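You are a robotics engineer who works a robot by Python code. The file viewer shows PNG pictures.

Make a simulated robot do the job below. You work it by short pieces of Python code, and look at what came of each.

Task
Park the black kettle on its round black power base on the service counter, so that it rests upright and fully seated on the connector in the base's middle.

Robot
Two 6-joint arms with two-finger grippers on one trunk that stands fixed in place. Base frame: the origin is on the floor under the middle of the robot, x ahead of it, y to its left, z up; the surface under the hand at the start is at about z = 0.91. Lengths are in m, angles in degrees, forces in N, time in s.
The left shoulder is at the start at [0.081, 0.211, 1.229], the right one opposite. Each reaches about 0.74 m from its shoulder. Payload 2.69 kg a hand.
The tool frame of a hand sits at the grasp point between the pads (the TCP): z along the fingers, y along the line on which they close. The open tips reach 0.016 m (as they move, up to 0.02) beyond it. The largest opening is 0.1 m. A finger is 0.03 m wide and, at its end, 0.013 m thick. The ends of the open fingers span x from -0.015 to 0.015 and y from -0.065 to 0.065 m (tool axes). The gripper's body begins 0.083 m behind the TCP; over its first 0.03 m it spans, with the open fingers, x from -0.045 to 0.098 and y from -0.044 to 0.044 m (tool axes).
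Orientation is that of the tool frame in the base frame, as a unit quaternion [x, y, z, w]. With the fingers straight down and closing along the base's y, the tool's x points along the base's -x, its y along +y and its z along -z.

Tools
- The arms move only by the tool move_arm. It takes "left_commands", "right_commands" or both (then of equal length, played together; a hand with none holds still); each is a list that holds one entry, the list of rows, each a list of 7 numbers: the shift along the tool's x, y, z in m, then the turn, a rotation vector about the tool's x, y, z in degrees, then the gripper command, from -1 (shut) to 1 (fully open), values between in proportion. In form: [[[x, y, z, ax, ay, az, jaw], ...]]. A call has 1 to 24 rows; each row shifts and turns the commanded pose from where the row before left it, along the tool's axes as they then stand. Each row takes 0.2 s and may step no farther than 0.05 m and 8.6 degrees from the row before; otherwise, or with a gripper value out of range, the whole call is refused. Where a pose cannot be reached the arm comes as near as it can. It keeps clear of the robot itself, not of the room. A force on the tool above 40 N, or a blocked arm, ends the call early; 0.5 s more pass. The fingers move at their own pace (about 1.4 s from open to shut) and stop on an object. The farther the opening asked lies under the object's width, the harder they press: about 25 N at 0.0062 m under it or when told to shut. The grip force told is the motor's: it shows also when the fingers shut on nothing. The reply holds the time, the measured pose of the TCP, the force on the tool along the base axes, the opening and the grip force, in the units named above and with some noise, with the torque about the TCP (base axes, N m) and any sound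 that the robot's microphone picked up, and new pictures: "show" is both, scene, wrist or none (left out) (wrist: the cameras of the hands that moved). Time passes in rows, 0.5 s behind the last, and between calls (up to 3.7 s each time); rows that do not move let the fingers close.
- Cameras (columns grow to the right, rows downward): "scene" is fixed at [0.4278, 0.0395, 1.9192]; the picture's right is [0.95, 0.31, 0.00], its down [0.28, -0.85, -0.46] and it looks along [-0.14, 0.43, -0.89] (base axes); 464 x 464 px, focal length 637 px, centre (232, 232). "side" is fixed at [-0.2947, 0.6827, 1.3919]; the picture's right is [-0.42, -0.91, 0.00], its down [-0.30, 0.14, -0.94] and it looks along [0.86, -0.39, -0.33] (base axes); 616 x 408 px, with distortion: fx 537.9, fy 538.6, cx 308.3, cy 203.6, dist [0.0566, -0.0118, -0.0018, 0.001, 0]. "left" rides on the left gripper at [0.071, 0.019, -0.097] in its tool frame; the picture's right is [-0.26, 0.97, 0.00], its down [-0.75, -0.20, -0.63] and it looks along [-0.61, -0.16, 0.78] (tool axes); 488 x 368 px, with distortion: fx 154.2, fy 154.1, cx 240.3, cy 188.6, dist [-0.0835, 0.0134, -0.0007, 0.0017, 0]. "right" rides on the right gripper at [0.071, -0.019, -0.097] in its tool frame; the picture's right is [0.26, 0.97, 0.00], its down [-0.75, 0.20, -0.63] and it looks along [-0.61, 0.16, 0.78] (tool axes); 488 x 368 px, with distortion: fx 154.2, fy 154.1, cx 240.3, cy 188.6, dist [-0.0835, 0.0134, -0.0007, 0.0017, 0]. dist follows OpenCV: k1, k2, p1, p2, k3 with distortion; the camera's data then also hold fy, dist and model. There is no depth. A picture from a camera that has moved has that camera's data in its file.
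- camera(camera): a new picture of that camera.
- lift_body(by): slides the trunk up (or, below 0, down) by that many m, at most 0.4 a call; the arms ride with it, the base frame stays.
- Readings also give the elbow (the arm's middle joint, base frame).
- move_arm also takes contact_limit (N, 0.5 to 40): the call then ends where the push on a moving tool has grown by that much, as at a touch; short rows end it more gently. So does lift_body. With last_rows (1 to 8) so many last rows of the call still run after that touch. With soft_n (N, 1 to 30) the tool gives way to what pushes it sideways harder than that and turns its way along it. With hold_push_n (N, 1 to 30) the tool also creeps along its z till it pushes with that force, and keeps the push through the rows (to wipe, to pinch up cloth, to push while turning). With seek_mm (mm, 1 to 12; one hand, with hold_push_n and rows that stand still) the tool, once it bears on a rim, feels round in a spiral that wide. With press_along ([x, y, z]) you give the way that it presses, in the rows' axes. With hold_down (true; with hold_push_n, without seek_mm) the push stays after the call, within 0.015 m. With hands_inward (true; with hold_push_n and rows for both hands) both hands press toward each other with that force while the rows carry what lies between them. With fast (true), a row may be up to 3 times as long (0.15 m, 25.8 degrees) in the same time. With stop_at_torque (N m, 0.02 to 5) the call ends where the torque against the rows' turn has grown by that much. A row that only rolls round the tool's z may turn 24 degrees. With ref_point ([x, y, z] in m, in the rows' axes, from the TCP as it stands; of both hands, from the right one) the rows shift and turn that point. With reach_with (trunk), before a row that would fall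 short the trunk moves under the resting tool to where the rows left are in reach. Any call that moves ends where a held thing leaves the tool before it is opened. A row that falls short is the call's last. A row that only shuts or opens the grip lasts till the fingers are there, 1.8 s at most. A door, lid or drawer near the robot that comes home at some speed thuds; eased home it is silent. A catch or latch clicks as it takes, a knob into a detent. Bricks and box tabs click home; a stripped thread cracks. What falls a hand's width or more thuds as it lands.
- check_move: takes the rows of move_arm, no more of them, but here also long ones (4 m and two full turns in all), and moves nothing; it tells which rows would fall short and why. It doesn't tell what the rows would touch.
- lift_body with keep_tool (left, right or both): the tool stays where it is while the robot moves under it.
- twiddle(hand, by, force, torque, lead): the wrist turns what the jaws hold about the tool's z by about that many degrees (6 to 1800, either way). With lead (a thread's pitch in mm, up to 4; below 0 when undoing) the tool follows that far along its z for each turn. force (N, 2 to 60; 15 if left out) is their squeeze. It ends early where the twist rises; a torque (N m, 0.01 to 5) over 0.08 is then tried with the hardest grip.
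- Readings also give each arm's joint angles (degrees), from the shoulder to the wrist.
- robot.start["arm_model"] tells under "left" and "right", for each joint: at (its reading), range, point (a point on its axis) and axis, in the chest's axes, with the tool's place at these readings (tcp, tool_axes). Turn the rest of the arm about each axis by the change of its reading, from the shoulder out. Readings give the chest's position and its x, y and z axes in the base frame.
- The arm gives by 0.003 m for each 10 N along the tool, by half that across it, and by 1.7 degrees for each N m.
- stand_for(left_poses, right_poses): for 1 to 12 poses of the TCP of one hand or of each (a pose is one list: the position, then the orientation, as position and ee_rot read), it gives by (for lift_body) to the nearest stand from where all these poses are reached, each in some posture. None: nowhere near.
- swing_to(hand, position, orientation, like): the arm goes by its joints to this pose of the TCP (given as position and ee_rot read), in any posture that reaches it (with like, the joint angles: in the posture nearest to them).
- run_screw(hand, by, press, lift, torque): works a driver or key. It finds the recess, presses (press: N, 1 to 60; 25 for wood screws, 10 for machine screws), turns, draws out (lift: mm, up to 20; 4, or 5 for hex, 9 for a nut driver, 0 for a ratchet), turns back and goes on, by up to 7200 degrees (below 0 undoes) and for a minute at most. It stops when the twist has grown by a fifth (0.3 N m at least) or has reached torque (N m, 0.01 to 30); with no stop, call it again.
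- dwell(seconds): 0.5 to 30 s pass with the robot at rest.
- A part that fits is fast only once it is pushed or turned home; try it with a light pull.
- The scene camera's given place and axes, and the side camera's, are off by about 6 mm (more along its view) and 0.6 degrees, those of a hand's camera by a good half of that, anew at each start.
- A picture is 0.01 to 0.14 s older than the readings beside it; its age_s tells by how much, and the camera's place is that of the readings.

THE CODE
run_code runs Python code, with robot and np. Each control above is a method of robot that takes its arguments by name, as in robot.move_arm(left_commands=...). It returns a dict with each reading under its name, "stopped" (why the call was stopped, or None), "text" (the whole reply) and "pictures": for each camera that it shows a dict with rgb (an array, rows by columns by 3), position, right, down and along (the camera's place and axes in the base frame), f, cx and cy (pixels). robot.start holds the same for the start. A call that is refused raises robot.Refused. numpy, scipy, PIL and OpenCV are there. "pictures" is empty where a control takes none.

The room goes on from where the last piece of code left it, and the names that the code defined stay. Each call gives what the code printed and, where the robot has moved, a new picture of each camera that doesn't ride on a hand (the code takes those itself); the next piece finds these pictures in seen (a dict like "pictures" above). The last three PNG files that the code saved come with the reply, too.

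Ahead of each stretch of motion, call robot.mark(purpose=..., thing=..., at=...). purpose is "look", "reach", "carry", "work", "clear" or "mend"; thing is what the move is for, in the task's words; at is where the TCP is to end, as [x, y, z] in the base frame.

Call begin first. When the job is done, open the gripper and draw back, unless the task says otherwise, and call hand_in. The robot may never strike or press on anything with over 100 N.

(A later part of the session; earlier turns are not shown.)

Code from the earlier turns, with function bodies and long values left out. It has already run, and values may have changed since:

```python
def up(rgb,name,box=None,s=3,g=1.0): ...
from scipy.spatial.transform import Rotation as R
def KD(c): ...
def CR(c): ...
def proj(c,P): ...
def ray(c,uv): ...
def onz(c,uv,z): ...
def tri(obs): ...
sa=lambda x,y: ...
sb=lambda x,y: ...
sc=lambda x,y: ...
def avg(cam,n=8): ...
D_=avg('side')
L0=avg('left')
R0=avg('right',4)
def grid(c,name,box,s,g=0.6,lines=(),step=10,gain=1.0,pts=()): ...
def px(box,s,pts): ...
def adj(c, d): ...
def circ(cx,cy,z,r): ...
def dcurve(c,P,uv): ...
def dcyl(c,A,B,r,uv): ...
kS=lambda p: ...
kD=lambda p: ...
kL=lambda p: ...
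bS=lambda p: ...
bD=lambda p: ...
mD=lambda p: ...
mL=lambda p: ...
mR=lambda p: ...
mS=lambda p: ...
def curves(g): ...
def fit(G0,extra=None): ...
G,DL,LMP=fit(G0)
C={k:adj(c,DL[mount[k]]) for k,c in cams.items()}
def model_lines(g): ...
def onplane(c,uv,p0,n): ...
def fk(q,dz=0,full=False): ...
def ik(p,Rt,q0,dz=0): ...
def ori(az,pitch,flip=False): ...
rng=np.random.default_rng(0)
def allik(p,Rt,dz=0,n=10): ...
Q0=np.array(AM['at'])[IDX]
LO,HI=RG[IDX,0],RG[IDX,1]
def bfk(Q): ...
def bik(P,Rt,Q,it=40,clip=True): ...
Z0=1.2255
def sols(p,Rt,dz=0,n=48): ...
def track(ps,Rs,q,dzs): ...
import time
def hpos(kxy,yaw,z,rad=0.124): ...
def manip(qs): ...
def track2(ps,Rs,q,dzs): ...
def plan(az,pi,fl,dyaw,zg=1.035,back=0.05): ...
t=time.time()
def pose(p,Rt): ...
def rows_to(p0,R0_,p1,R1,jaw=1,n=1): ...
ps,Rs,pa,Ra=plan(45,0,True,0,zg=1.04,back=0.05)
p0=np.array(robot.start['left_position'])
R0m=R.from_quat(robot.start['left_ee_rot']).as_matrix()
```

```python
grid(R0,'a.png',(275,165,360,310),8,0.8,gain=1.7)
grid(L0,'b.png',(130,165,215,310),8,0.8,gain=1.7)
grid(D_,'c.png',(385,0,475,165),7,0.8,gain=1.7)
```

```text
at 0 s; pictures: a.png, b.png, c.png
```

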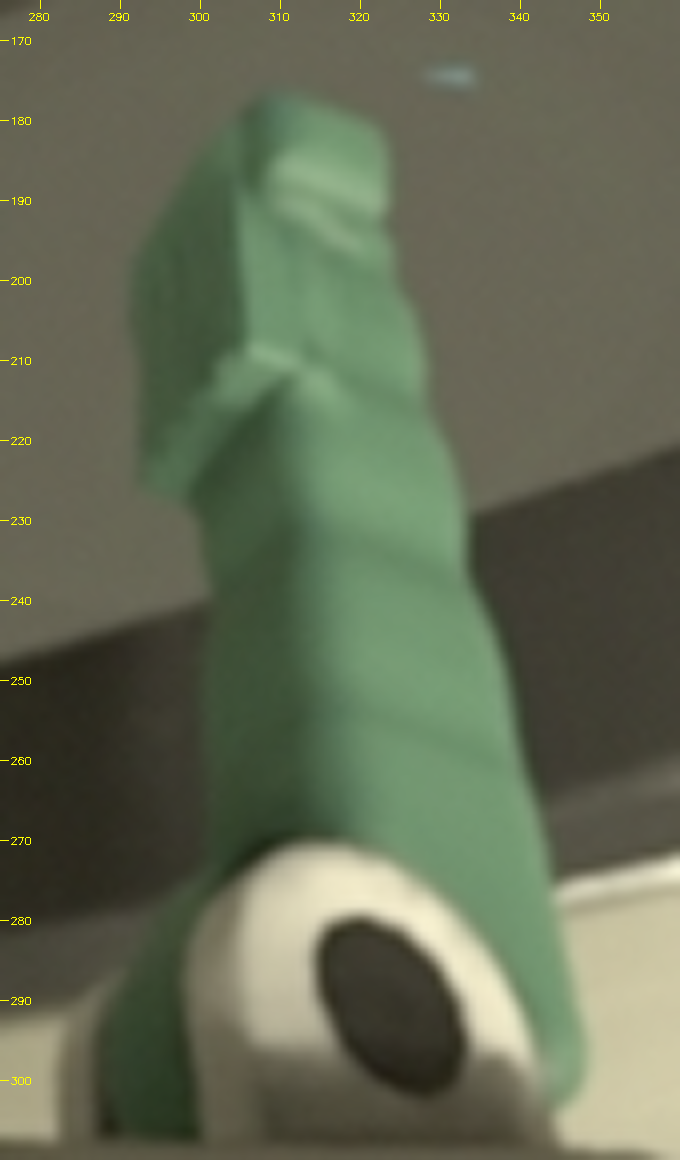

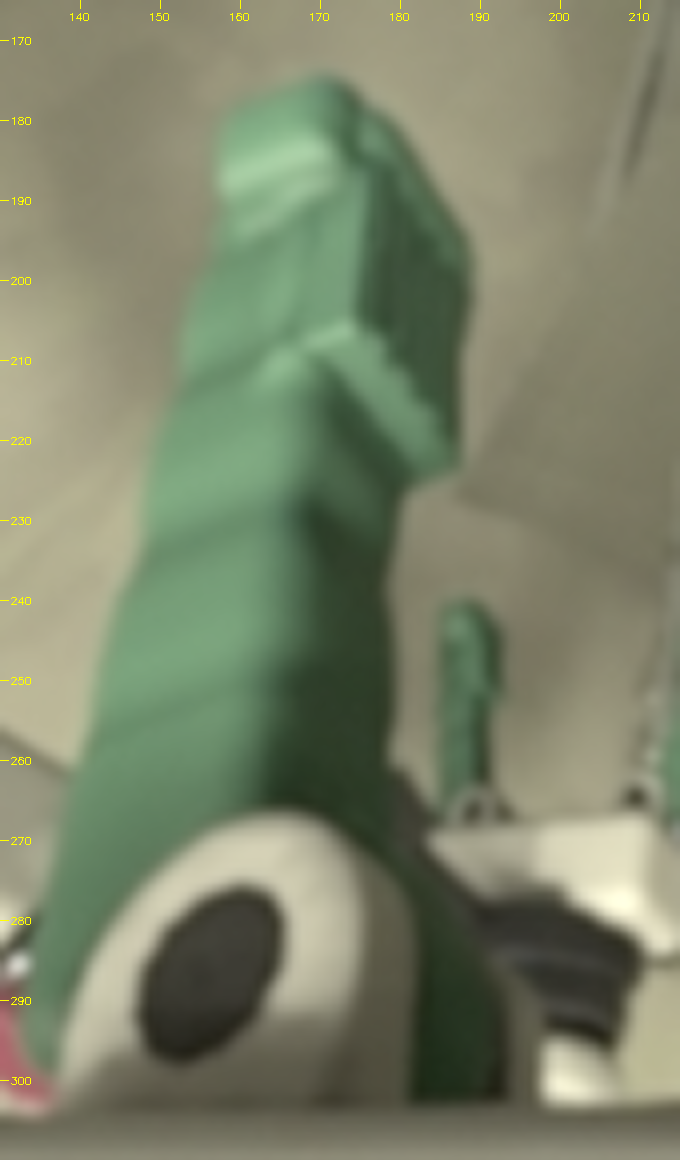

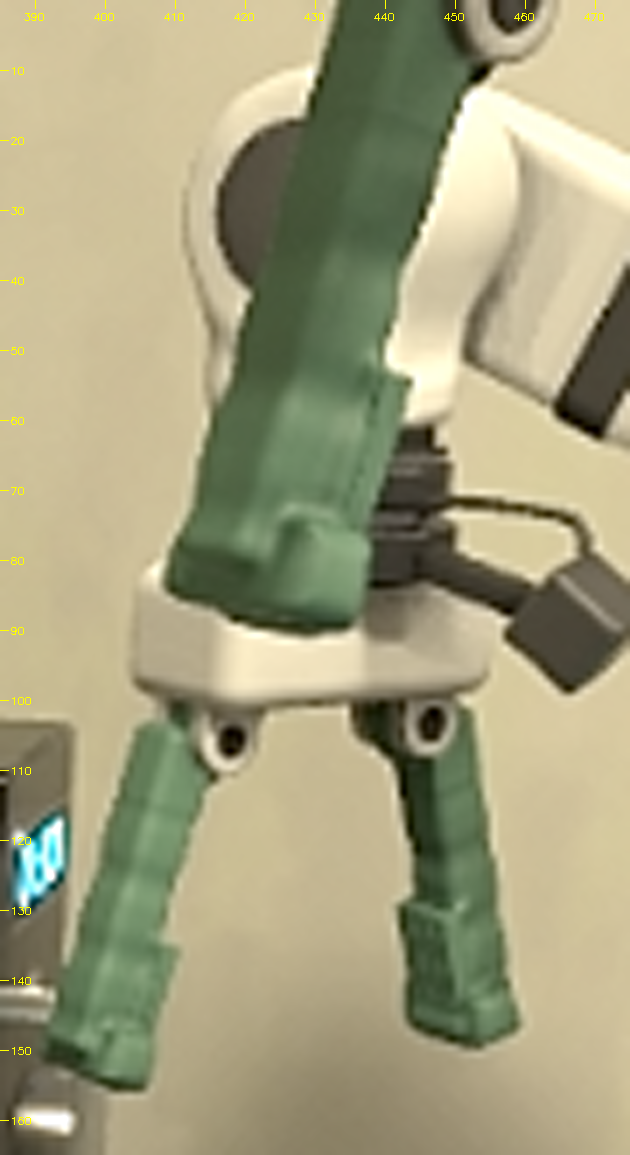

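```python
def totool(P,side): 
    return (P-np.array(robot.start[side+'_position']))@R.from_quat(robot.start[side+'_ee_rot']).as_matrix()
for side,c,box,near,far in [('right',C['R0'],(275,165),[(238,140),(240,200),(248,345)],[(128,275),(137,480)]),('left',C['L0'],(130,165),[(372,125),(368,175),(356,322)],[(474,255),(460,462)])]:
    p=np.array(robot.start[side+'_position']);Rm=R.from_quat(robot.start[side+'_ee_rot']).as_matrix()
    for w in (0.009,0.011,0.013):
        print(side,w,totool(onplane(c,px(box,8,near),p+Rm[:,0]*w,Rm[:,0]),side).round(4).tolist(),totool(onplane(c,px(box,8,far),p-Rm[:,0]*w,Rm[:,0]),side).round(4).tolist())
p=np.array(robot.start['left_position']);Rm=R.from_quat(robot.start['left_ee_rot']).as_matrix()
print(totool(onplane(C['D'],px((385,0),7,[(412,378),(372,530),(355,610)]),p+Rm[:,0]*.011,Rm[:,0]),'left'))
```

```text
right 0.009 [[0.009, 0.0608, 0.017], [0.009, 0.0565, 0.0046], [0.009, 0.0488, -0.019]] [[-0.009, 0.0537, 0.0105], [-0.009, 0.0459, -0.0217]]
right 0.011 [[0.011, 0.0584, 0.0135], [0.011, 0.0542, 0.0015], [0.011, 0.0468, -0.0214]] [[-0.011, 0.0554, 0.013], [-0.011, 0.0474, -0.0199]]
right 0.013 [[0.013, 0.056, 0.0101], [0.013, 0.052, -0.0015], [0.013, 0.0447, -0.0237]] [[-0.013, 0.0571, 0.0155], [-0.013, 0.0489, -0.0181]]
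left 0.009 [[0.009, -0.0503, 0.0066], [0.009, -0.0472, -0.0031], [0.009, -0.0401, -0.0259]] [[-0.009, -0.0461, 0.0037], [-0.009, -0.0389, -0.0275]]
left 0.011 [[0.011, -0.0479, 0.0031], [0.011, -0.0449, -0.0063], [0.011, -0.0381, -0.0284]] [[-0.011, -0.0478, 0.0063], [-0.011, -0.0405, -0.0256]]
left 0.013 [[0.013, -0.0455, -0.0004], [0.013, -0.0426, -0.0095], [0.013, -0.036, -0.0308]] [[-0.013, -0.0496, 0.0089], [-0.013, -0.042, -0.0238]]
[[ 0.011   0.0476 -0.0221]
 [ 0.011   0.0527  0.0001]
 [ 0.011   0.0547  0.012 ]]
at 0 s; pictures: none, as the robot has not moved
```

```python
for side,c,uvs in [('right',C['R0'],[(324,291),(168.5,276.5)]),('left',C['L0'],[(156.5,286.5),(312.3,273.3)])]:
    p=np.array(robot.start[side+'_position']);Rm=R.from_quat(robot.start[side+'_ee_rot']).as_matrix()
    for w in (0.015,0.02): print(side,w,totool(onplane(c,np.array(uvs),p+Rm[:,0]*w,Rm[:,0]),side).round(4).tolist())
Tg=hpos((G['kx'],G['ky']),G['yaw'],1.082,0.082)
for dz in (0.15,0.05,-0.05,-0.15,-0.2,-0.25,-0.3,-0.4):
  for pi in (70,80,90):
    Q=rng.uniform(LO,HI,(40,6))
    def ss(p,Rt):
        Q=rng.uniform(LO,HI,(40,6)); Q,e=bik(np.tile(p-[0,0,Z0+dz],(40,1)),np.tile(Rt,(40,1,1)),Q,30,clip=False); Q=(Q+180)%360-180; o=[]
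        for q,ee in zip(Q,e):
            if ee<5e-4 and (q[:5]>=LO[:5]).all() and (q[:5]<=HI[:5]).all() and not any(abs(q-a).max()<3 for a in o): o.append(q)
        return [q.round().astype(int).tolist() for q in o]
    print(dz,pi,'G',ss(Tg,ori(2,pi)),'P',ss(hpos((G['bx'],G['by']),G['yaw']+40,1.096,0.082),ori(42,pi)))
```

```text
right 0.015 [[0.015, 0.0335, -0.0772], [0.015, -0.0295, -0.0772]]
right 0.02 [[0.02, 0.0292, -0.0789], [0.02, -0.0287, -0.0789]]
left 0.015 [[0.015, -0.0254, -0.0803], [0.015, 0.0325, -0.0805]]
left 0.02 [[0.02, -0.021, -0.0821], [0.02, 0.0317, -0.0823]]
0.15 70 G [] P [[11, 72, 64, -118, 74, -158], [8, 64, 90, 50, -83, 44]]
0.15 80 G [] P [[18, 62, 77, 54, -93, 35], [22, 69, 50, -120, 84, -168]]
0.15 90 G [[-30, 88, 142, 67, -73, 48], [-23, 89, 116, -99, 70, -158], [-56, 129, 114, -73, 24, -163], [-49, 116, 140, 62, -40, 62]] P [[31, 58, 58, 51, -102, 24], [36, 66, 30, -129, 92, -180]]
0.05 70 G [] P [[-55, 146, 84, 148, -26, 26], [16, 83, 67, -109, 83, -157], [11, 80, 95, 66, -88, 49], [-58, 133, 68, -25, 35, -177]]
0.05 80 G [] P [[29, 78, 54, -117, 96, -167], [24, 73, 82, 65, -103, 39]]
0.05 90 G [] P [[44, 73, 36, -130, 105, -178], [38, 66, 64, 56, -114, 28]]
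-0.05 70 G [] P [[31, 89, 63, -111, 97, -161], [-32, 139, 84, 131, -47, 34], [24, 87, 92, 74, -100, 47], [-38, 130, 61, -40, 57, -171]]
-0.05 80 G [] P [[-56, 137, 45, -18, 70, 177], [46, 81, 49, -125, 110, -172]]
-0.05 90 G [] P []
-0.15 70 G [] P [[-34, 135, 44, -35, 75, -178], [-29, 146, 64, 145, -66, 21]]
-0.15 80 G [] P []
-0.15 90 G [] P []
-0.2 70 G [] P [[-42, 140, 26, -25, 87, 175]]
-0.2 80 G [] P []
-0.2 90 G [] P []
-0.25 70 G [] P []
-0.25 80 G [] P []
-0.25 90 G [[31, 140, 104, 146, -108, 21]] P []
-0.3 70 G [[51, 135, 105, 140, -108, 27]] P []
-0.3 80 G [[33, 146, 95, 148, -107, 15]] P []
-0.3 90 G [] P []
-0.4 70 G [] P []
-0.4 80 G [] P []
-0.4 90 G [] P []
at 0 s; pictures: none, as the robot has not moved
```

```python
def handpts():
    P=[[x,y,z] for x in(-.015,.015) for y in(-.065,.065) for z in(.02,-.03)]+[[x,y,z] for x in(-.045,.098) for y in(-.044,.044) for z in(-.083,-.12)]+[[x,y,z] for x in(-.05,.05) for y in(-.05,.05) for z in(-.16,-.25)]
    return np.array(P)
HP=handpts()
def d_kettle(P):
    r=np.hypot(P[:,0]-G['kx'],P[:,1]-G['ky']); d1=np.hypot(np.maximum(r-.08,0),np.maximum(P[:,2]-1.135,0))
    h=hpos((G['kx'],G['ky']),G['yaw'],0); d2=np.hypot(np.maximum(np.hypot(P[:,0]-h[0]-.02,P[:,1]-h[1])-.031,0),np.maximum(P[:,2]-1.10,0))
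    return np.minimum(d1,d2)
def showpath(qa,qb,dz,n=13):
    Q=np.linspace(qa,qb,n); p,r,ax,pt=bfk(Q); off=np.array([0,0,Z0+dz]); p=p+off; pt=pt+off
    u=(p[-1]-p[0])/np.linalg.norm(p[-1]-p[0])
    for i in range(n):
        W=p[i]+HP@r[i].T; e=p[i]-p[0]
        print(p[i].round(3),'z',r[i][:,2].round(2),'elb',pt[i,2].round(2),'wr',pt[i,4].round(2),'dk',d_kettle(W).min().round(3),'dev',np.linalg.norm(e-u*(e@u)).round(3),'minz',W[:,2].min().round(3))
Hg=hpos((G['kx'],G['ky']),G['yaw'],1.058,0.122)
for dz in (0.13,):
  for az,back,upz in [(35,0.06,0.02),(40,0.06,0.0),(20,0.05,0.03)]:
    Rp=ori(az,0,True); pp=Hg-back*Rp[:,2]+[0,0,upz]
    s=sols(pp,Rp,dz); print(az,pp,[q.round().tolist() for q in s],robot.stand_for(left_poses=[pose(pp,Rp)])['text'])
    s=[q for q in s if q[4]<0]
    if s: showpath(Q0,s[0],dz)
```

```text
35 [0.1608 0.3601 1.078 ] [[-66.0, 12.0, 115.0, -132.0, -42.0, -22.0]] by: -0.4
[0.193 0.257 1.464] z [ 0.  0. -1.] elb [0.   0.38 1.58] wr [0.19 0.26 1.67] dk 0.315 dev 0.0 minz 1.444
[0.26  0.276 1.419] z [ 0.08 -0.1  -0.99] elb [0.05 0.42 1.56] wr [0.24 0.3  1.62] dk 0.258 dev 0.071 minz 1.391
[0.316 0.289 1.366] z [ 0.17 -0.22 -0.96] elb [0.08 0.45 1.52] wr [0.28 0.33 1.56] dk 0.194 dev 0.131 minz 1.329
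[0.359 0.297 1.308] z [ 0.27 -0.32 -0.91] elb [0.1  0.48 1.47] wr [0.3  0.36 1.49] dk 0.127 dev 0.178 minz 1.262
[0.388 0.302 1.25 ] z [ 0.38 -0.41 -0.83] elb [0.1  0.49 1.41] wr [0.31 0.39 1.42] dk 0.061 dev 0.212 minz 1.196
[0.403 0.307 1.195] z [ 0.51 -0.45 -0.73] elb [0.08 0.5  1.35] wr [0.3  0.4  1.34] dk 0.005 dev 0.232 minz 1.135
[0.404 0.313 1.146] z [ 0.65 -0.44 -0.62] elb [0.05 0.49 1.3 ] wr [0.27 0.4  1.27] dk 0.0 dev 0.238 minz 1.085
[0.391 0.322 1.106] z [ 0.78 -0.36 -0.51] elb [0.01 0.48 1.25] wr [0.23 0.4  1.21] dk 0.0 dev 0.229 minz 1.047
[0.365 0.334 1.076] z [ 0.88 -0.22 -0.41] elb [-0.04  0.45  1.22] wr [0.18 0.38 1.16] dk 0.0 dev 0.205 minz 1.023
[0.326 0.347 1.057] z [ 0.95 -0.04 -0.31] elb [-0.09  0.4   1.2 ] wr [0.13 0.35 1.12] dk 0.0 dev 0.167 minz 1.013
[0.277 0.358 1.051] z [ 0.96  0.18 -0.22] elb [-0.13  0.35  1.2 ] wr [0.08 0.32 1.1 ] dk 0.0 dev 0.118 minz 1.015
[0.22  0.364 1.058] z [ 0.91  0.39 -0.12] elb [-0.17  0.29  1.2 ] wr [0.03 0.28 1.08] dk 0.007 dev 0.06 minz 1.018
[0.161 0.36  1.078] z [0.82 0.57 0.  ] elb [-0.2   0.23  1.22] wr [-0.01  0.24  1.08] dk 0.046 dev 0.0 minz 1.028
40 [0.164  0.3559 1.058 ] [[-63.0, -23.0, 125.0, 13.0, 24.0, 165.0], [-62.0, 6.0, 111.0, -134.0, -42.0, -24.0]] by: 0.1
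[0.193 0.257 1.464] z [ 0.  0. -1.] elb [0.   0.38 1.58] wr [0.19 0.26 1.67] dk 0.315 dev 0.0 minz 1.444
[0.262 0.276 1.42 ] z [ 0.09 -0.11 -0.99] elb [0.05 0.42 1.56] wr [0.24 0.3  1.62] dk 0.259 dev 0.072 minz 1.391
[0.32  0.289 1.368] z [ 0.18 -0.23 -0.95] elb [0.08 0.45 1.51] wr [0.28 0.34 1.56] dk 0.194 dev 0.133 minz 1.329
[0.365 0.297 1.311] z [ 0.29 -0.35 -0.89] elb [0.1  0.48 1.46] wr [0.31 0.37 1.49] dk 0.128 dev 0.183 minz 1.263
[0.397 0.303 1.253] z [ 0.41 -0.43 -0.8 ] elb [0.1 0.5 1.4] wr [0.31 0.39 1.42] dk 0.062 dev 0.218 minz 1.197
[0.414 0.309 1.197] z [ 0.55 -0.46 -0.7 ] elb [0.08 0.5  1.34] wr [0.3  0.4  1.34] dk 0.012 dev 0.239 minz 1.136
[0.416 0.317 1.147] z [ 0.69 -0.43 -0.58] elb [0.05 0.49 1.28] wr [0.28 0.41 1.27] dk 0.0 dev 0.245 minz 1.084
[0.404 0.327 1.104] z [ 0.81 -0.34 -0.47] elb [0.01 0.47 1.24] wr [0.24 0.4  1.2 ] dk 0.0 dev 0.236 minz 1.044
[0.376 0.34  1.07 ] z [ 0.91 -0.19 -0.37] elb [-0.03  0.43  1.2 ] wr [0.19 0.38 1.15] dk 0.0 dev 0.211 minz 1.018
[0.335 0.352 1.048] z [ 0.96  0.02 -0.28] elb [-0.08  0.39  1.18] wr [0.14 0.35 1.11] dk 0.0 dev 0.172 minz 1.004
[0.283 0.361 1.037] z [ 0.95  0.24 -0.2 ] elb [-0.13  0.33  1.17] wr [0.09 0.31 1.08] dk 0.0 dev 0.12 minz 1.0
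[0.224 0.363 1.041] z [ 0.88  0.46 -0.11] elb [-0.16  0.27  1.18] wr [0.04 0.27 1.06] dk 0.006 dev 0.061 minz 1.0
[0.164 0.356 1.058] z [ 0.77  0.64 -0.  ] elb [-0.18  0.2   1.2 ] wr [0.01 0.22 1.06] dk 0.045 dev 0.0 minz 1.008
20 [0.163  0.3774 1.088 ] [] by: -0.5
at 0 s; pictures: scene, side
```

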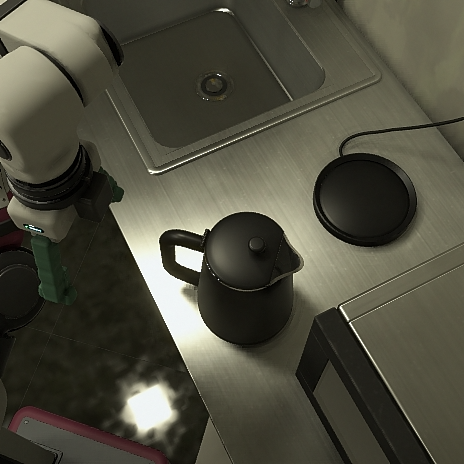

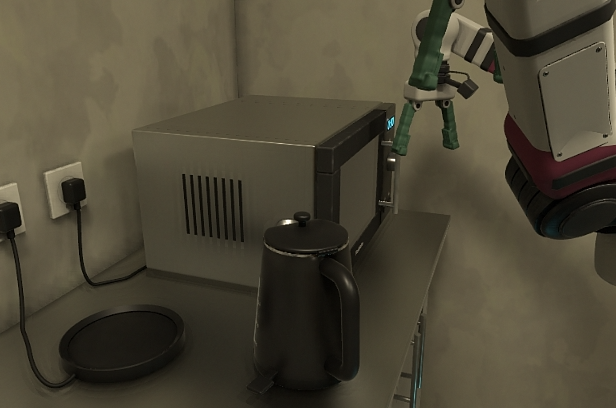

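```python
DZ=0.15; OFF=np.array([0,0,Z0+DZ])
def detJ(Q):
    p,r,ax,pt=bfk(Q); J=np.concatenate([np.cross(ax,p[:,None]-pt),0.2*ax],2); return np.linalg.det(J),np.linalg.svd(J,compute_uv=False)[:,-1]
def hand_cloud(w):
    h=w/2+0.015
    return np.array([[x,y,z] for x in(-.015,.015) for y,z in((h,.02),(-h,.02),(h-.015,.02),(-h+.015,.02),(max(h,.04),-.03),(-max(h,.04),-.03))]+[[x,y,z] for x in(-.045,.03,.098) for y in(-.044,0,.044) for z in(-.083,-.12)]+[[x,y,z] for x in(-.05,.05) for y in(-.05,.05) for z in(-.16,-.25)])
uh=np.array([np.cos(np.radians(G['yaw'])),np.sin(np.radians(G['yaw'])),0]); kk=np.array([G['kx'],G['ky'],0])
HL=np.array([(0.06,1.087),(0.075,1.089),(0.09,1.09),(0.102,1.089),(0.113,1.084),(0.121,1.066),(0.124,1.04),(0.125,1.02),(0.126,1.0),(0.127,.98),(0.122,.963),(0.1,.951),(0.08,.946)])
HL3=kk+HL[:,:1]*uh+np.c_[0*HL[:,0],0*HL[:,0],HL[:,1]]
mwu=np.array([1,1,0])/2**.5; mwv=np.array([1,-1,0])/2**.5; mw0=np.array([.444,.2996,0])
def clear(W):
    r=np.hypot(W[...,0]-G['kx'],W[...,1]-G['ky']); rr=np.interp(W[...,2],[.91,1.1],[.08,.062])
    d1=np.hypot(np.maximum(r-rr,0),np.maximum(W[...,2]-1.135,0))
    d2=np.linalg.norm(W[...,None,:]-HL3,axis=-1).min(-1)-.012
    a=(W-mw0)@mwu;b=(W-mw0)@mwv; d3=np.sqrt(np.maximum(-a,0)**2+np.maximum(-b,0)**2+np.maximum(W[...,2]-1.2,0)**2)
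    return np.minimum(np.minimum(d1,d2),np.minimum(d3,W[...,2]-.92))
def pathclear(Q,w):
    p,r,ax,pt=bfk(Q); W=(p+OFF)[:,None]+np.einsum('nij,kj->nki',r,hand_cloud(w)); return clear(W).min(1),p+OFF,r,pt+OFF
Rpre=ori(42,0,True); ppre=Hg-0.06*ori(48,0)[:,2]+[0,0,-0.003]
qpre=[q for q in sols(ppre,Rpre,DZ) if q[4]<0][0]; print(ppre,qpre,detJ(np.array([Q0,qpre])))
from scipy.optimize import minimize
def two(qm,qv):
    A=np.linspace(Q0,qm,14); s=np.linspace(0,1,14)[:,None]; B=(1-s)**2*qm+2*s*(1-s)*qv+s*s*qpre; return A,B
sg=np.sign(detJ(qpre[None])[0][0])
def cost(x,v=False):
    qm,qv=x[:6],x[6:]; A,B=two(qm,qv)
    ca,pa,ra,ta=pathclear(A,.1); cb,pb,rb,tb=pathclear(B,.07)
    u=(pa[-1]-pa[0]);u/=np.linalg.norm(u); e=pa-pa[0]; dev=np.linalg.norm(e-np.outer(e@u,u),axis=1).max()
    dt,sv=detJ(B); sv=sv*np.sign(dt)*sg
    pen=(np.maximum(.08-ca,0)**2).sum()+(np.maximum(np.linspace(.06,.028,14)-cb,0)**2).sum()+np.maximum(dev-.16,0)**2+(np.maximum(.03-sv,0)**2).sum()*3
    pen+=((np.maximum(LO+4-B,0)**2).sum()+(np.maximum(B-HI+4,0)**2).sum()+(np.maximum(qpre[1]-B[:,1],0)**2).sum())*1e-5
    L=np.linalg.norm(np.diff(np.r_[pa,pb],axis=0),axis=1).sum(); LQ=np.linalg.norm(np.diff(np.r_[A,B],axis=0),axis=1).sum()
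    if v: print('ca',ca.round(3),'cb',cb.round(3),'dev',dev,'sv',sv.round(3),'L',L,LQ)
    return 1000*pen+L+LQ/300
best=None;t=time.time()
for i in range(6):
    qm=np.array([-55,70,100,-110,-30,-20.])+rng.normal(0,15,6); x=np.r_[qm,(qm+qpre)/2]
    s=minimize(cost,x,method='L-BFGS-B',options=dict(maxiter=120,eps=1e-3)); print(s.fun,s.x.round())
    if best is None or s.fun<best.fun: best=s
print(time.time()-t); cost(best.x,True)
A,B=two(best.x[:6],best.x[6:]); c,p,r,pt=pathclear(np.r_[A,B],.07)
for i in range(len(p)): print(np.r_[A,B][i].round(),p[i].round(3),r[i][:,2].round(2),r[i][:,0].round(2),pt[i,4].round(2))
```

```text
[0.1698 0.3499 1.055 ] [ -58.712     2.3189  105.7468 -136.2309  -44.0775  -24.1137] (array([0.0001, 0.0001]), array([0.0814, 0.083 ]))
2.1898334059160782 [ -36.   98.   90.  -91.  -25.  -58.  -72.   39.   81. -132.  -81.  -19.]
2.1887334694075147 [ -37.   98.   90.  -89.  -24.  -57.  -72.   33.   83. -130.  -80.  -23.]
2.190566991243138 [ -37.   98.   90.  -92.  -28.  -62.  -72.   47.   79. -133.  -86.  -23.]
2.195161789289849 [ -38.   95.   89.  -94.  -31.  -57.  -71.   36.   83. -129.  -80.  -22.]
2.1888743469655334 [ -37.   98.   90.  -91.  -27.  -61.  -72.   42.   80. -131.  -83.  -23.]
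1.7033477526383045 [ -36.   54.  134. -101.  -19.  -63.  -71.   13.  129. -137.  -45.  -38.]
62.44857335090637
ca [0.339 0.296 0.248 0.198 0.152 0.114 0.089 0.082 0.089 0.086 0.08  0.08
 0.085 0.089] cb [0.089 0.078 0.071 0.078 0.062 0.051 0.045 0.046 0.046 0.038 0.035 0.034
 0.036 0.035] dev 0.046196435487289696 sv [0.03  0.039 0.047 0.054 0.06  0.066 0.071 0.075 0.079 0.081 0.083 0.084
 0.084 0.083] L 0.6946645294807396 302.4154433692701
[  34.  146.  109.  -27.  106. -159.] [0.193 0.257 1.484] [ 0.  0. -1.] [-1.  0. -0.] [0.19 0.26 1.69]
[  28.  139.  111.  -33.   96. -151.] [0.238 0.266 1.451] [ 0.06 -0.06 -1.  ] [-0.99 -0.11 -0.05] [0.23 0.28 1.66]
[  23.  131.  113.  -38.   86. -144.] [0.277 0.27  1.416] [ 0.12 -0.14 -0.98] [-0.97 -0.22 -0.08] [0.25 0.3  1.62]
[  18.  124.  115.  -44.   77. -137.] [0.31  0.27  1.379] [ 0.18 -0.23 -0.96] [-0.94 -0.33 -0.1 ] [0.27 0.32 1.58]
[  12.  117.  117.  -50.   67. -129.] [0.337 0.265 1.344] [ 0.25 -0.32 -0.91] [-0.89 -0.45 -0.09] [0.29 0.33 1.53]
[   7.  110.  119.  -55.   58. -122.] [0.358 0.258 1.312] [ 0.33 -0.41 -0.85] [-0.82 -0.56 -0.05] [0.29 0.34 1.49]
[   2.  103.  121.  -61.   48. -114.] [0.373 0.248 1.284] [ 0.41 -0.49 -0.77] [-0.74 -0.67  0.03] [0.29 0.35 1.44]
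[  -4.   96.  123.  -67.   38. -107.] [0.383 0.239 1.263] [ 0.5  -0.55 -0.67] [-0.65 -0.75  0.13] [0.28 0.35 1.4 ]
[  -9.   89.  125.  -72.   29. -100.] [0.388 0.232 1.249] [ 0.59 -0.6  -0.54] [-0.56 -0.79  0.26] [0.27 0.35 1.36]
[-14.  82. 127. -78.  19. -92.] [0.39  0.228 1.242] [ 0.69 -0.6  -0.4 ] [-0.46 -0.79  0.41] [0.25 0.35 1.32]
[-20.  75. 128. -84.  10. -85.] [0.387 0.229 1.241] [ 0.78 -0.57 -0.25] [-0.37 -0.75  0.55] [0.23 0.35 1.29]
[-25.  68. 130. -89.   0. -77.] [0.379 0.236 1.245] [ 0.86 -0.49 -0.1 ] [-0.3  -0.66  0.69] [0.2  0.34 1.27]
[-30.  61. 132. -95.  -9. -70.] [0.366 0.249 1.254] [ 0.93 -0.38  0.05] [-0.26 -0.54  0.8 ] [0.18 0.33 1.24]
[ -36.   54.  134. -101.  -19.  -63.] [0.346 0.267 1.266] [ 0.96 -0.22  0.19] [-0.27 -0.41  0.87] [0.15 0.31 1.23]
[ -36.   54.  134. -101.  -19.  -63.] [0.346 0.267 1.266] [ 0.96 -0.22  0.19] [-0.27 -0.41  0.87] [0.15 0.31 1.23]
[ -41.   48.  133. -106.  -23.  -59.] [0.328 0.285 1.248] [ 0.98 -0.1   0.2 ] [-0.22 -0.37  0.9 ] [0.13 0.31 1.21]
[ -46.   42.  132. -111.  -26.  -55.] [0.309 0.301 1.232] [0.98 0.02 0.2 ] [-0.18 -0.34  0.92] [0.11 0.3  1.19]
[ -50.   36.  131. -116.  -29.  -52.] [0.289 0.315 1.216] [0.97 0.12 0.2 ] [-0.15 -0.32  0.94] [0.09 0.29 1.18]
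[ -53.   31.  130. -120.  -32.  -48.] [0.269 0.326 1.202] [0.96 0.22 0.19] [-0.12 -0.3   0.95] [0.07 0.28 1.16]
[ -56.   27.  128. -123.  -35.  -45.] [0.25  0.334 1.188] [0.94 0.31 0.18] [-0.09 -0.28  0.96] [0.06 0.27 1.15]
[ -58.   23.  126. -126.  -37.  -42.] [0.232 0.341 1.174] [0.91 0.38 0.17] [-0.07 -0.26  0.96] [0.05 0.26 1.14]
[ -60.   19.  124. -129.  -39.  -39.] [0.216 0.345 1.16 ] [0.88 0.44 0.15] [-0.05 -0.24  0.97] [0.04 0.25 1.13]
[ -61.   15.  121. -132.  -41.  -36.] [0.202 0.349 1.146] [0.86 0.5  0.14] [-0.03 -0.22  0.98] [0.03 0.25 1.12]
[ -62.   12.  119. -133.  -42.  -34.] [0.19  0.351 1.13 ] [0.83 0.55 0.12] [-0.02 -0.19  0.98] [0.02 0.24 1.11]
[ -62.    9.  116. -135.  -43.  -31.] [0.181 0.351 1.113] [0.81 0.59 0.09] [-0.01 -0.15  0.99] [0.02 0.23 1.09]
[ -61.    6.  113. -136.  -44.  -29.] [0.175 0.352 1.095] [0.78 0.62 0.07] [-0.   -0.11  0.99] [0.01 0.22 1.08]
[ -60.    4.  109. -136.  -44.  -26.] [0.171 0.351 1.076] [0.76 0.65 0.04] [ 0.   -0.06  1.  ] [0.01 0.22 1.07]
[ -59.    2.  106. -136.  -44.  -24.] [0.17  0.35  1.055] [ 0.74  0.67 -0.  ] [-0.  0.  1.] [0.02 0.21 1.05]
at 0 s; pictures: none, as the robot has not moved
```

```python
print((detJ(A)[1]*np.sign(detJ(A)[0])).round(3))
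from scipy.special import comb
def bez(Cp,n):
    s=np.linspace(0,1,n)[:,None]; m=len(Cp)-1
    return sum(comb(m,i)*s**i*(1-s)**(m-i)*Cp[i] for i in range(m+1))
N=30
def cost2(x,v=False):
    B=bez(np.r_[Q0[None],x.reshape(-1,6),qpre[None]],N)
    cb,pb,rb,tb=pathclear(B,.07); dt,sv=detJ(B); sv=sv*np.sign(dt)*sg
    need=np.interp(pb[:,2],[1.1,1.25],[.033,.075])
    pen=(np.maximum(need-cb,0)**2).sum()+(np.maximum(.035-sv,0)**2).sum()*3
    pen+=((np.maximum(LO+4-B[1:],0)**2).sum()+(np.maximum(B[1:]-HI+4,0)**2).sum()+(np.maximum(qpre[1]-B[:,1],0)**2).sum())*1e-5
    L=np.linalg.norm(np.diff(pb,axis=0),axis=1); LQ=np.linalg.norm(np.diff(B,axis=0),axis=1)
    LR=R.from_matrix(rb[1:]@rb[:-1].transpose(0,2,1)).magnitude().sum()
    if v: print('cb',cb.round(3),'sv',sv.round(3),'L',L.sum(),LQ.sum(),np.degrees(LR))
    return 1000*pen+L.sum()+np.sqrt((LQ**2).sum()*N)/300+LR*.1
best2=None;t=time.time()
for i in range(5):
    x=(np.array([[5,100,120,-55,55,-120],[-36,54,134,-101,-19,-63],[-70,13,129,-137,-45,-38.]])+rng.normal(0,12 if i else 0,(3,6))).ravel()
    s=minimize(cost2,x,method='L-BFGS-B',options=dict(maxiter=120,eps=1e-3)); print(s.fun,s.x.round())
    if best2 is None or s.fun<best2.fun: best2=s
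print(time.time()-t); cost2(best2.x,True)
B2=bez(np.r_[Q0[None],best2.x.reshape(-1,6),qpre[None]],20); c,p,r,pt=pathclear(B2,.07)
for i in range(len(p)): print(B2[i].round(),p[i].round(3),r[i][:,2].round(2),r[i][:,0].round(2),pt[i,4].round(2))
```

```text
[ 0.081  0.067  0.053  0.039  0.026  0.014  0.002 -0.011 -0.024 -0.027
 -0.015 -0.001  0.015  0.03 ]
8.190774551282514 [  23.  145.   86.  -38.   96. -112.  -26.  128.  130. -133.  -88.  -50.
  -68.  -19.  161. -153. -102.  -30.]
8.298960722602908 [  33.  149.  116.  -26.   79. -107.  -41.  124.  144. -131.  -68.  -76.
  -72.  -21.  132. -186. -108.  -28.]
8.142773447533557 [   7.  144.  123.    0.  122. -123.  -38.  149.  141. -119.  -76.  -64.
  -75.  -24.  130. -210. -107.  -24.]
8.285302927680661 [  -8.  151.  125.  -16.   95. -121.  -47.  119.  141. -135.  -88.  -73.
  -64.  -18.  130. -199.  -98.  -41.]
8.188980428866095 [  15.  148.   94.  -48.   88. -139.  -21.  125.  137. -124.  -85.  -62.
  -70.  -20.  152. -154.  -93.  -29.]
69.32999610900879
cb [0.341 0.332 0.32  0.301 0.275 0.244 0.208 0.166 0.13  0.1   0.081 0.073
 0.07  0.076 0.081 0.075 0.072 0.08  0.087 0.1   0.118 0.12  0.107 0.096
 0.087 0.081 0.077 0.076 0.049 0.035] sv [0.081 0.08  0.078 0.076 0.072 0.067 0.062 0.055 0.048 0.041 0.032 0.022
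 0.008 0.008 0.023 0.036 0.047 0.058 0.068 0.078 0.087 0.095 0.1   0.104
 0.105 0.102 0.099 0.098 0.095 0.083] L 0.7821901376749995 375.15900567623584 265.34305768968323
[  34.  146.  109.  -27.  106. -159.] [0.193 0.257 1.484] [ 0.  0. -1.] [-1.  0. -0.] [0.19 0.26 1.69]
[  28.  145.  112.  -24.  106. -151.] [0.186 0.249 1.465] [-0.16 -0.04 -0.99] [-0.98 -0.12  0.17] [0.22 0.26 1.67]
[  21.  145.  115.  -25.  100. -143.] [0.201 0.247 1.437] [-0.22 -0.05 -0.97] [-0.93 -0.28  0.22] [0.25 0.26 1.64]
[  14.  143.  118.  -29.   90. -134.] [0.23  0.251 1.398] [-0.18 -0.06 -0.98] [-0.88 -0.44  0.18] [0.27 0.26 1.6 ]
[   7.  140.  121.  -37.   76. -124.] [0.267 0.26  1.352] [-0.07 -0.06 -1.  ] [-0.82 -0.57  0.09] [0.28 0.27 1.56]
[  -0.  136.  123.  -47.   59. -115.] [0.307 0.268 1.305] [ 0.1  -0.09 -0.99] [-0.74 -0.67 -0.02] [0.29 0.29 1.51]
[  -8.  130.  125.  -59.   42. -105.] [0.344 0.269 1.265] [ 0.3  -0.17 -0.94] [-0.66 -0.74 -0.08] [0.28 0.3  1.46]
[-15. 122. 127. -72.  23. -95.] [0.372 0.26  1.24 ] [ 0.5  -0.31 -0.81] [-0.59 -0.8  -0.06] [0.27 0.32 1.41]
[-22. 113. 129. -86.   5. -86.] [0.383 0.246 1.234] [ 0.66 -0.46 -0.59] [-0.54 -0.84  0.05] [0.25 0.34 1.35]
[ -29.  102.  129. -100.  -13.  -77.] [0.375 0.239 1.243] [ 0.77 -0.56 -0.3 ] [-0.53 -0.83  0.2 ] [0.22 0.35 1.3 ]
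[ -36.   89.  130. -114.  -29.  -68.] [0.348 0.242 1.26 ] [ 0.82 -0.57  0.02] [-0.54 -0.77  0.34] [0.18 0.36 1.26]
[ -42.   75.  129. -127.  -42.  -60.] [0.307 0.254 1.274] [ 0.82 -0.49  0.3 ] [-0.58 -0.69  0.43] [0.14 0.35 1.21]
[ -48.   61.  129. -139.  -54.  -52.] [0.26  0.265 1.278] [ 0.78 -0.36  0.51] [-0.6  -0.64  0.48] [0.1  0.34 1.17]
[ -53.   47.  127. -148.  -63.  -45.] [0.217 0.269 1.272] [ 0.74 -0.22  0.63] [-0.61 -0.62  0.5 ] [0.07 0.31 1.14]
[ -57.   33.  125. -155.  -68.  -39.] [0.186 0.268 1.258] [ 0.72 -0.08  0.69] [-0.57 -0.62  0.53] [0.04 0.28 1.12]
[ -60.   20.  122. -159.  -70.  -34.] [0.17  0.268 1.239] [0.72 0.08 0.68] [-0.5  -0.63  0.6 ] [0.02 0.25 1.1 ]
[ -62.   10.  119. -160.  -69.  -30.] [0.165 0.276 1.212] [0.74 0.26 0.62] [-0.39 -0.59  0.71] [0.01 0.22 1.08]
[ -62.    3.  115. -157.  -64.  -27.] [0.166 0.294 1.174] [0.75 0.45 0.49] [-0.26 -0.48  0.84] [0.01 0.2  1.07]
[ -61.   -0.  111. -149.  -56.  -25.] [0.167 0.321 1.122] [0.74 0.6  0.28] [-0.13 -0.28  0.95] [0.01 0.2  1.06]
[ -59.    2.  106. -136.  -44.  -24.] [0.17  0.35  1.055] [ 0.74  0.67 -0.  ] [-0.  0.  1.] [0.02 0.21 1.05]
at 0 s; pictures: none, as the robot has not moved
```

```python
def cost(x,v=False):
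    qm,qv=x[:6],x[6:]; A,B=two(qm,qv)
    ca,pa,ra,ta=pathclear(A,.1); cb,pb,rb,tb=pathclear(B,.07)
    u=(pa[-1]-pa[0]);u/=np.linalg.norm(u); e=pa-pa[0]; dev=np.linalg.norm(e-np.outer(e@u,u),axis=1).max()
    dt,sv=detJ(B); sv=sv*np.sign(dt)*sg
    pen=(np.maximum(.09-ca,0)**2).sum()+(np.maximum(np.linspace(.07,.032,14)-cb,0)**2).sum()+np.maximum(dev-.16,0)**2+(np.maximum(.048-sv,0)**2).sum()*10+np.maximum(pa[-1,2]-.03-pa[:,2].min(),0)**2*5
    pen+=((np.maximum(LO+5-B,0)**2).sum()+(np.maximum(B-HI+6,0)**2).sum()+(np.maximum(qpre[1]-B[:,1],0)**2).sum())*1e-5
    L=np.linalg.norm(np.diff(np.r_[pa,pb],axis=0),axis=1).sum(); LQ=np.linalg.norm(np.diff(np.r_[A,B],axis=0),axis=1).sum()
    if v: print('ca',ca.round(3),'cb',cb.round(3),'dev',dev,'sv',sv.round(3),'L',L,LQ)
    return 1000*pen+L+LQ/300
s=minimize(cost,best.x+np.r_[-5,-8,0,-8,-8,5,np.zeros(6)],method='L-BFGS-B',options=dict(maxiter=200,eps=1e-3)); cost(s.x,True)
qm,qv=s.x[:6],s.x[6:]
A,B=two(qm,qv); c,p,r,pt=pathclear(np.r_[A,B],.07)
for i in range(len(p)): print(np.r_[A,B][i].round(),p[i].round(3),r[i][:,2].round(2),r[i][:,0].round(2),pt[i,4].round(2))
print(robot.stand_for(left_poses=[pose(p[i],r[i]) for i in range(14,28,2)]+[pose(ppre,Rpre)])['text'])
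for i in range(14,28,2): print(i,robot.stand_for(left_poses=[pose(p[i],r[i])])['text'])
```

```text
ca [0.339 0.291 0.237 0.182 0.135 0.101 0.09  0.094 0.099 0.09  0.089 0.091
 0.089 0.093] cb [0.093 0.086 0.087 0.087 0.083 0.07  0.057 0.049 0.048 0.047 0.041 0.037
 0.036 0.035] dev 0.13789692455006383 sv [0.048 0.054 0.06  0.066 0.071 0.075 0.078 0.081 0.083 0.084 0.085 0.085
 0.084 0.083] L 0.7505672151589079 306.4372994143519
[  34.  146.  109.  -27.  106. -159.] [0.193 0.257 1.484] [ 0.  0. -1.] [-1.  0. -0.] [0.19 0.26 1.69]
[  28.  137.  111.  -33.   95. -151.] [0.243 0.264 1.448] [ 0.07 -0.09 -0.99] [-0.99 -0.11 -0.06] [0.23 0.28 1.65]
[  23.  129.  113.  -39.   84. -142.] [0.286 0.265 1.411] [ 0.14 -0.2  -0.97] [-0.97 -0.23 -0.09] [0.26 0.31 1.61]
[  17.  120.  115.  -44.   73. -134.] [0.321 0.26  1.373] [ 0.22 -0.31 -0.92] [-0.93 -0.37 -0.09] [0.28 0.32 1.56]
[  12.  112.  117.  -50.   62. -126.] [0.35  0.251 1.339] [ 0.3  -0.43 -0.85] [-0.86 -0.5  -0.05] [0.29 0.34 1.51]
[   6.  103.  119.  -56.   51. -118.] [0.372 0.24  1.31 ] [ 0.39 -0.53 -0.75] [-0.78 -0.62  0.03] [0.29 0.35 1.46]
[   0.   95.  121.  -62.   40. -110.] [0.387 0.229 1.288] [ 0.49 -0.61 -0.62] [-0.69 -0.71  0.16] [0.29 0.35 1.42]
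[  -5.   86.  124.  -68.   30. -101.] [0.397 0.222 1.275] [ 0.6  -0.65 -0.46] [-0.58 -0.75  0.32] [0.27 0.36 1.37]
[-11.  77. 126. -73.  19. -93.] [0.402 0.22  1.269] [ 0.71 -0.64 -0.29] [-0.46 -0.74  0.49] [0.26 0.35 1.33]
[-16.  69. 128. -79.   8. -85.] [0.401 0.227 1.269] [ 0.81 -0.57 -0.12] [-0.37 -0.66  0.66] [0.23 0.34 1.29]
[-22.  60. 130. -85.  -3. -77.] [0.393 0.243 1.274] [ 0.9  -0.44  0.05] [-0.3  -0.53  0.79] [0.21 0.33 1.26]
[-27.  52. 132. -91. -14. -69.] [0.376 0.267 1.281] [ 0.95 -0.25  0.2 ] [-0.28 -0.36  0.89] [0.18 0.32 1.24]
[-33.  43. 134. -97. -25. -60.] [0.349 0.296 1.29 ] [ 0.94 -0.02  0.33] [-0.33 -0.2   0.92] [0.16 0.3  1.22]
[ -38.   35.  136. -102.  -35.  -52.] [0.311 0.326 1.299] [0.88 0.22 0.43] [-0.42 -0.08  0.9 ] [0.13 0.28 1.21]
[ -38.   35.  136. -102.  -35.  -52.] [0.311 0.326 1.299] [0.88 0.22 0.43] [-0.42 -0.08  0.9 ] [0.13 0.28 1.21]
[ -43.   32.  135. -107.  -38.  -50.] [0.294 0.337 1.279] [0.87 0.29 0.4 ] [-0.39 -0.09  0.92] [0.12 0.28 1.2 ]
[ -47.   28.  133. -111.  -39.  -47.] [0.277 0.345 1.26 ] [0.86 0.36 0.37] [-0.35 -0.11  0.93] [0.1  0.27 1.18]
[ -50.   25.  132. -114.  -41.  -45.] [0.26  0.351 1.243] [0.84 0.41 0.34] [-0.32 -0.13  0.94] [0.09 0.27 1.17]
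[ -53.   22.  130. -118.  -42.  -42.] [0.245 0.356 1.226] [0.83 0.46 0.32] [-0.28 -0.14  0.95] [0.07 0.26 1.16]
[ -56.   19.  128. -121.  -43.  -40.] [0.23  0.359 1.209] [0.82 0.5  0.29] [-0.24 -0.15  0.96] [0.06 0.26 1.15]
[ -58.   17.  126. -124.  -44.  -38.] [0.217 0.361 1.192] [0.8  0.53 0.26] [-0.21 -0.16  0.97] [0.05 0.25 1.14]
[ -59.   14.  123. -126.  -45.  -36.] [0.205 0.362 1.175] [0.79 0.56 0.23] [-0.17 -0.16  0.97] [0.04 0.25 1.13]
[ -60.   12.  121. -129.  -45.  -34.] [0.194 0.362 1.158] [0.78 0.59 0.2 ] [-0.14 -0.15  0.98] [0.03 0.24 1.12]
[ -61.   10.  118. -131.  -46.  -32.] [0.186 0.361 1.139] [0.77 0.61 0.17] [-0.11 -0.13  0.99] [0.03 0.24 1.11]
[ -61.    8.  115. -132.  -46.  -30.] [0.179 0.359 1.12 ] [0.76 0.63 0.13] [-0.08 -0.11  0.99] [0.02 0.23 1.09]
[ -61.    6.  112. -134.  -45.  -28.] [0.174 0.357 1.099] [0.76 0.65 0.09] [-0.05 -0.08  1.  ] [0.02 0.22 1.08]
[ -60.    4.  109. -135.  -45.  -26.] [0.171 0.354 1.078] [0.75 0.66 0.05] [-0.02 -0.04  1.  ] [0.02 0.22 1.07]
[ -59.    2.  106. -136.  -44.  -24.] [0.17  0.35  1.055] [ 0.74  0.67 -0.  ] [-0.  0.  1.] [0.02 0.21 1.05]
by: None
14 by: -0.3
16 by: -0.3
18 by: 0.1
20 by: 0.1
22 by: 0.1
24 by: 0.1
26 by: 0.1
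at 0 s; pictures: scene, side
```

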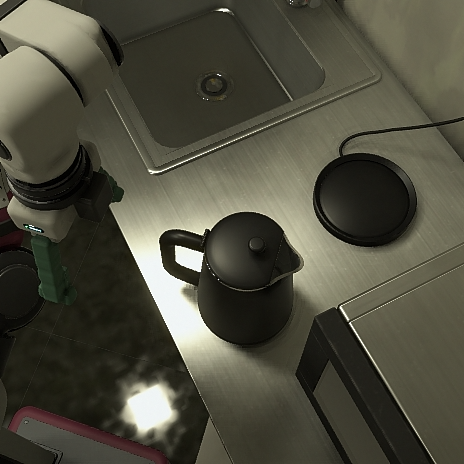

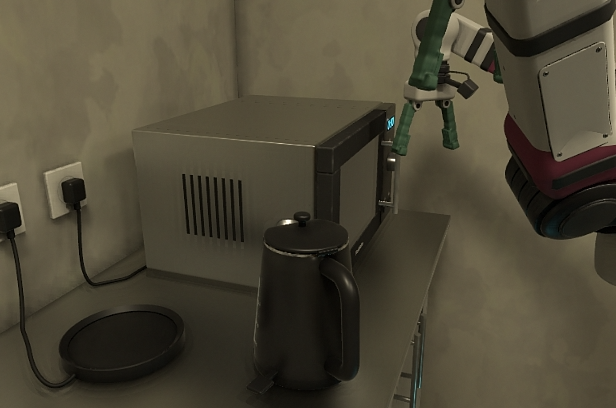

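```python
robot.mark(purpose='reach',thing='black kettle',at=[float(v) for v in Hg])
r=robot.lift_body(by=0.15); print(r['text']); last=r
A,B=two(qm,qv); c,p,rr,pt=pathclear(B,.07)
print([robot.stand_for(left_poses=[pose(p[i],rr[i])])['text'] for i in range(14)])
A1,B1=two(best.x[:6],best.x[6:]); c,p,rr,pt=pathclear(B1,.07)
print([robot.stand_for(left_poses=[pose(p[i],rr[i])])['text'] for i in range(14)])
for az in (45,50,55,60):
    ps,Rs,pa,Ra=plan(az,0,True,0,zg=1.058,back=0.05)
    print(az,[robot.stand_for(left_poses=[pose(p,r)])['text'] for p,r in [(pa[-1],Ra[-1]),(pa[0],Ra[0]),(ps[0],Rs[0]),(ps[1],Rs[1]),(ps[10],Rs[10])]])
```

```text
time_s: 2.4
left_position: [0.1935, 0.2574, 1.4838]
left_ee_rot: [0.0, 1.0, 0.0, -0.001]
left_force: [0.1, 0.0, -0.7]
left_torque: [0.01, 0.0, 0.0]
left_grip_width: 0.1002
left_gripper_force: 0.1
left_joint angles: [33.7, 145.8, 0.0, 108.4, -27.0, 105.8, -159.2]
left_elbow: [0.0037, 0.3773, 1.6014]
right_position: [0.5262, 0.0563, 1.3145]
right_ee_rot: [0.0, 1.0, 0.0, -0.002]
right_force: [-0.6, 0.6, -0.5]
right_torque: [0.01, 0.0, -0.02]
right_grip_width: 0.0999
right_gripper_force: 0.1
right_joint angles: [101.9, -1.5, 0.0, 19.5, -158.0, 113.6, -151.4]
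right_elbow: [0.3481, -0.0946, 1.4471]
trunk travel left (down, up): [-0.934, 0.006]
chest position: [0.0011, 0.0009, 1.3739]
chest axes: [[1.0, 0.0, -0.0004], [0.0, 1.0, -0.0003], [0.0004, 0.0003, 1.0]]
['by: 0.0', 'by: 0.0', 'by: 0.0', 'by: 0.0', 'by: 0.0', 'by: -0.5', 'by: -0.5', 'by: -0.5', 'by: -0.1', 'by: -0.5', 'by: -0.5', 'by: 0.0', 'by: 0.0', 'by: 0.0']
['by: 0.0', 'by: 0.0', 'by: 0.0', 'by: 0.0', 'by: 0.0', 'by: 0.0', 'by: 0.0', 'by: 0.0', 'by: -0.5', 'by: -0.5', 'by: -0.5', 'by: -0.5', 'by: 0.0', 'by: 0.0']
45 ['by: 0.0', 'by: 0.0', 'by: 0.0', 'by: 0.0', 'by: -0.1']
50 ['by: 0.0', 'by: 0.0', 'by: 0.0', 'by: 0.0', 'by: 0.0']
55 ['by: -0.8', 'by: 0.0', 'by: 0.0', 'by: 0.0', 'by: 0.0']
60 ['by: -0.8', 'by: -0.8', 'by: 0.0', 'by: 0.0', 'by: 0.0']
at 2 s; pictures: scene, side
```

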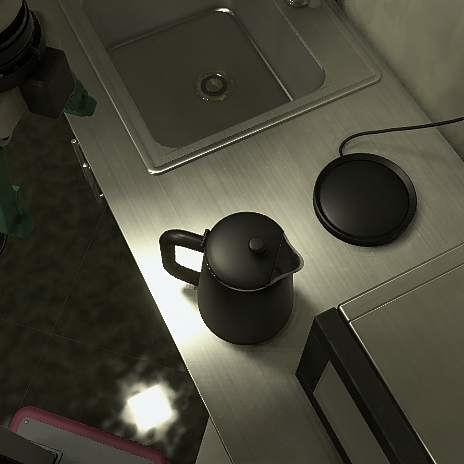

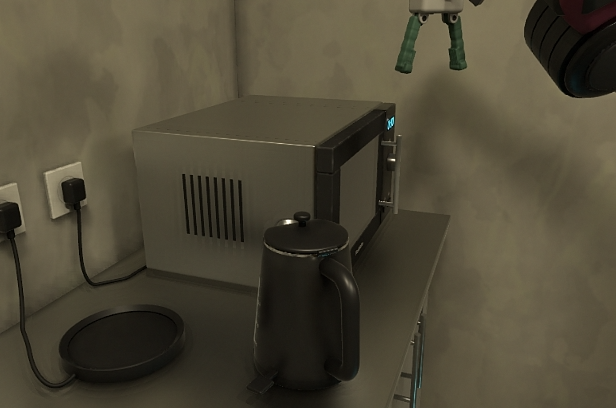

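```python
L1=avg('left',4)
p,rr,_,_=bfk(qm[None]); pm=p[0]+OFF; Rm_=rr[0]
like=[float(qm[0]),float(qm[1]),0.0]+[float(v) for v in qm[2:]]
robot.mark(purpose='reach',thing='black kettle',at=[float(v) for v in Hg])
try:
    r=robot.swing_to(hand='left',position=[float(v) for v in pm],orientation=[float(v) for v in R.from_matrix(Rm_).as_quat()],like=like); print(r['text']); last=r
    L2=avg('left',4); grid(L2,'a.png',(0,0,488,368),2.5,0.7,step=50)
except robot.Refused as e: print('refused',e)
print(pm,like)
```

```text
refused it found no way there; nothing moved
[0.3106 0.3265 1.2989] [-38.47458000440354, 34.94569458916036, 0.0, 136.2921360994919, -102.42521309012395, -35.43405374650494, -52.21662786687386]
at 2 s; pictures: scene, side
```

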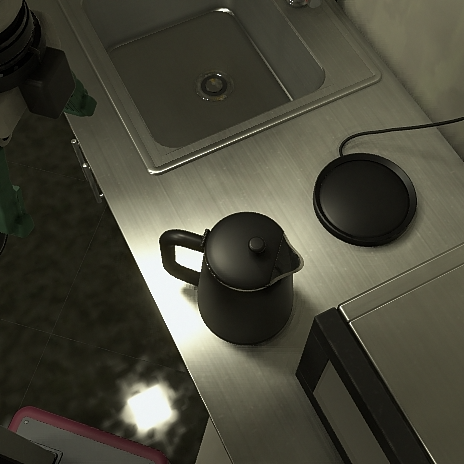

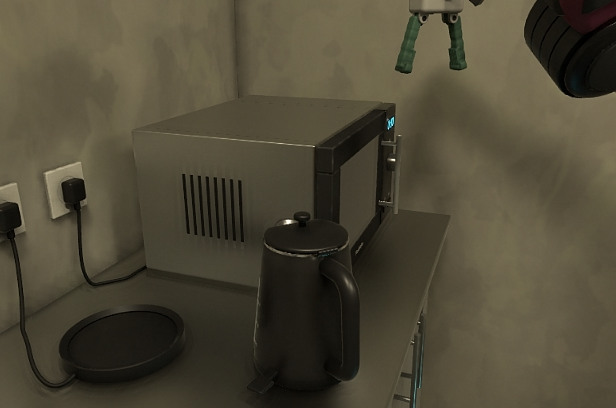

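```python
def cur(r=None):
    r=r or last; return np.array(r['left_position']),R.from_quat(r['left_ee_rot']).as_matrix()
def rows_from(p0,Rc,ps,Rs,jaws):
    out=[]
    for p,Rn,j in zip(ps,Rs,np.broadcast_to(jaws,len(ps))):
        out.append([float(v) for v in np.r_[Rc.T@(p-p0),np.degrees(R.from_matrix(Rc.T@Rn).as_rotvec()),j]]); p0,Rc=p,Rn
    return out
def chk(Q):
    p,rr,_,_=bfk(Q); return robot.check_move(left_commands=[rows_from(*cur(),p+OFF,rr,1)])['text']
print(chk(np.r_[A[1:],B[1:-2]]))
print(chk(np.r_[A1[1:],B1[1:-2]]))
print(chk(B2[1:]))
print(chk(A[1:]))
```

```text
every row is in reach
every row is in reach
left hand would fall short: row 11, 12, 13, 14, 15, 16, 17, 18, 19 (row 11: joint 6 at its end (1 is at the shoulder); short by 0.045 m and 18.0 degrees; another posture of the arm reaches the last pose; with reach_with the robot looks for a place from which the rows are in reach)
every row is in reach
at 2 s; pictures: scene, side
```

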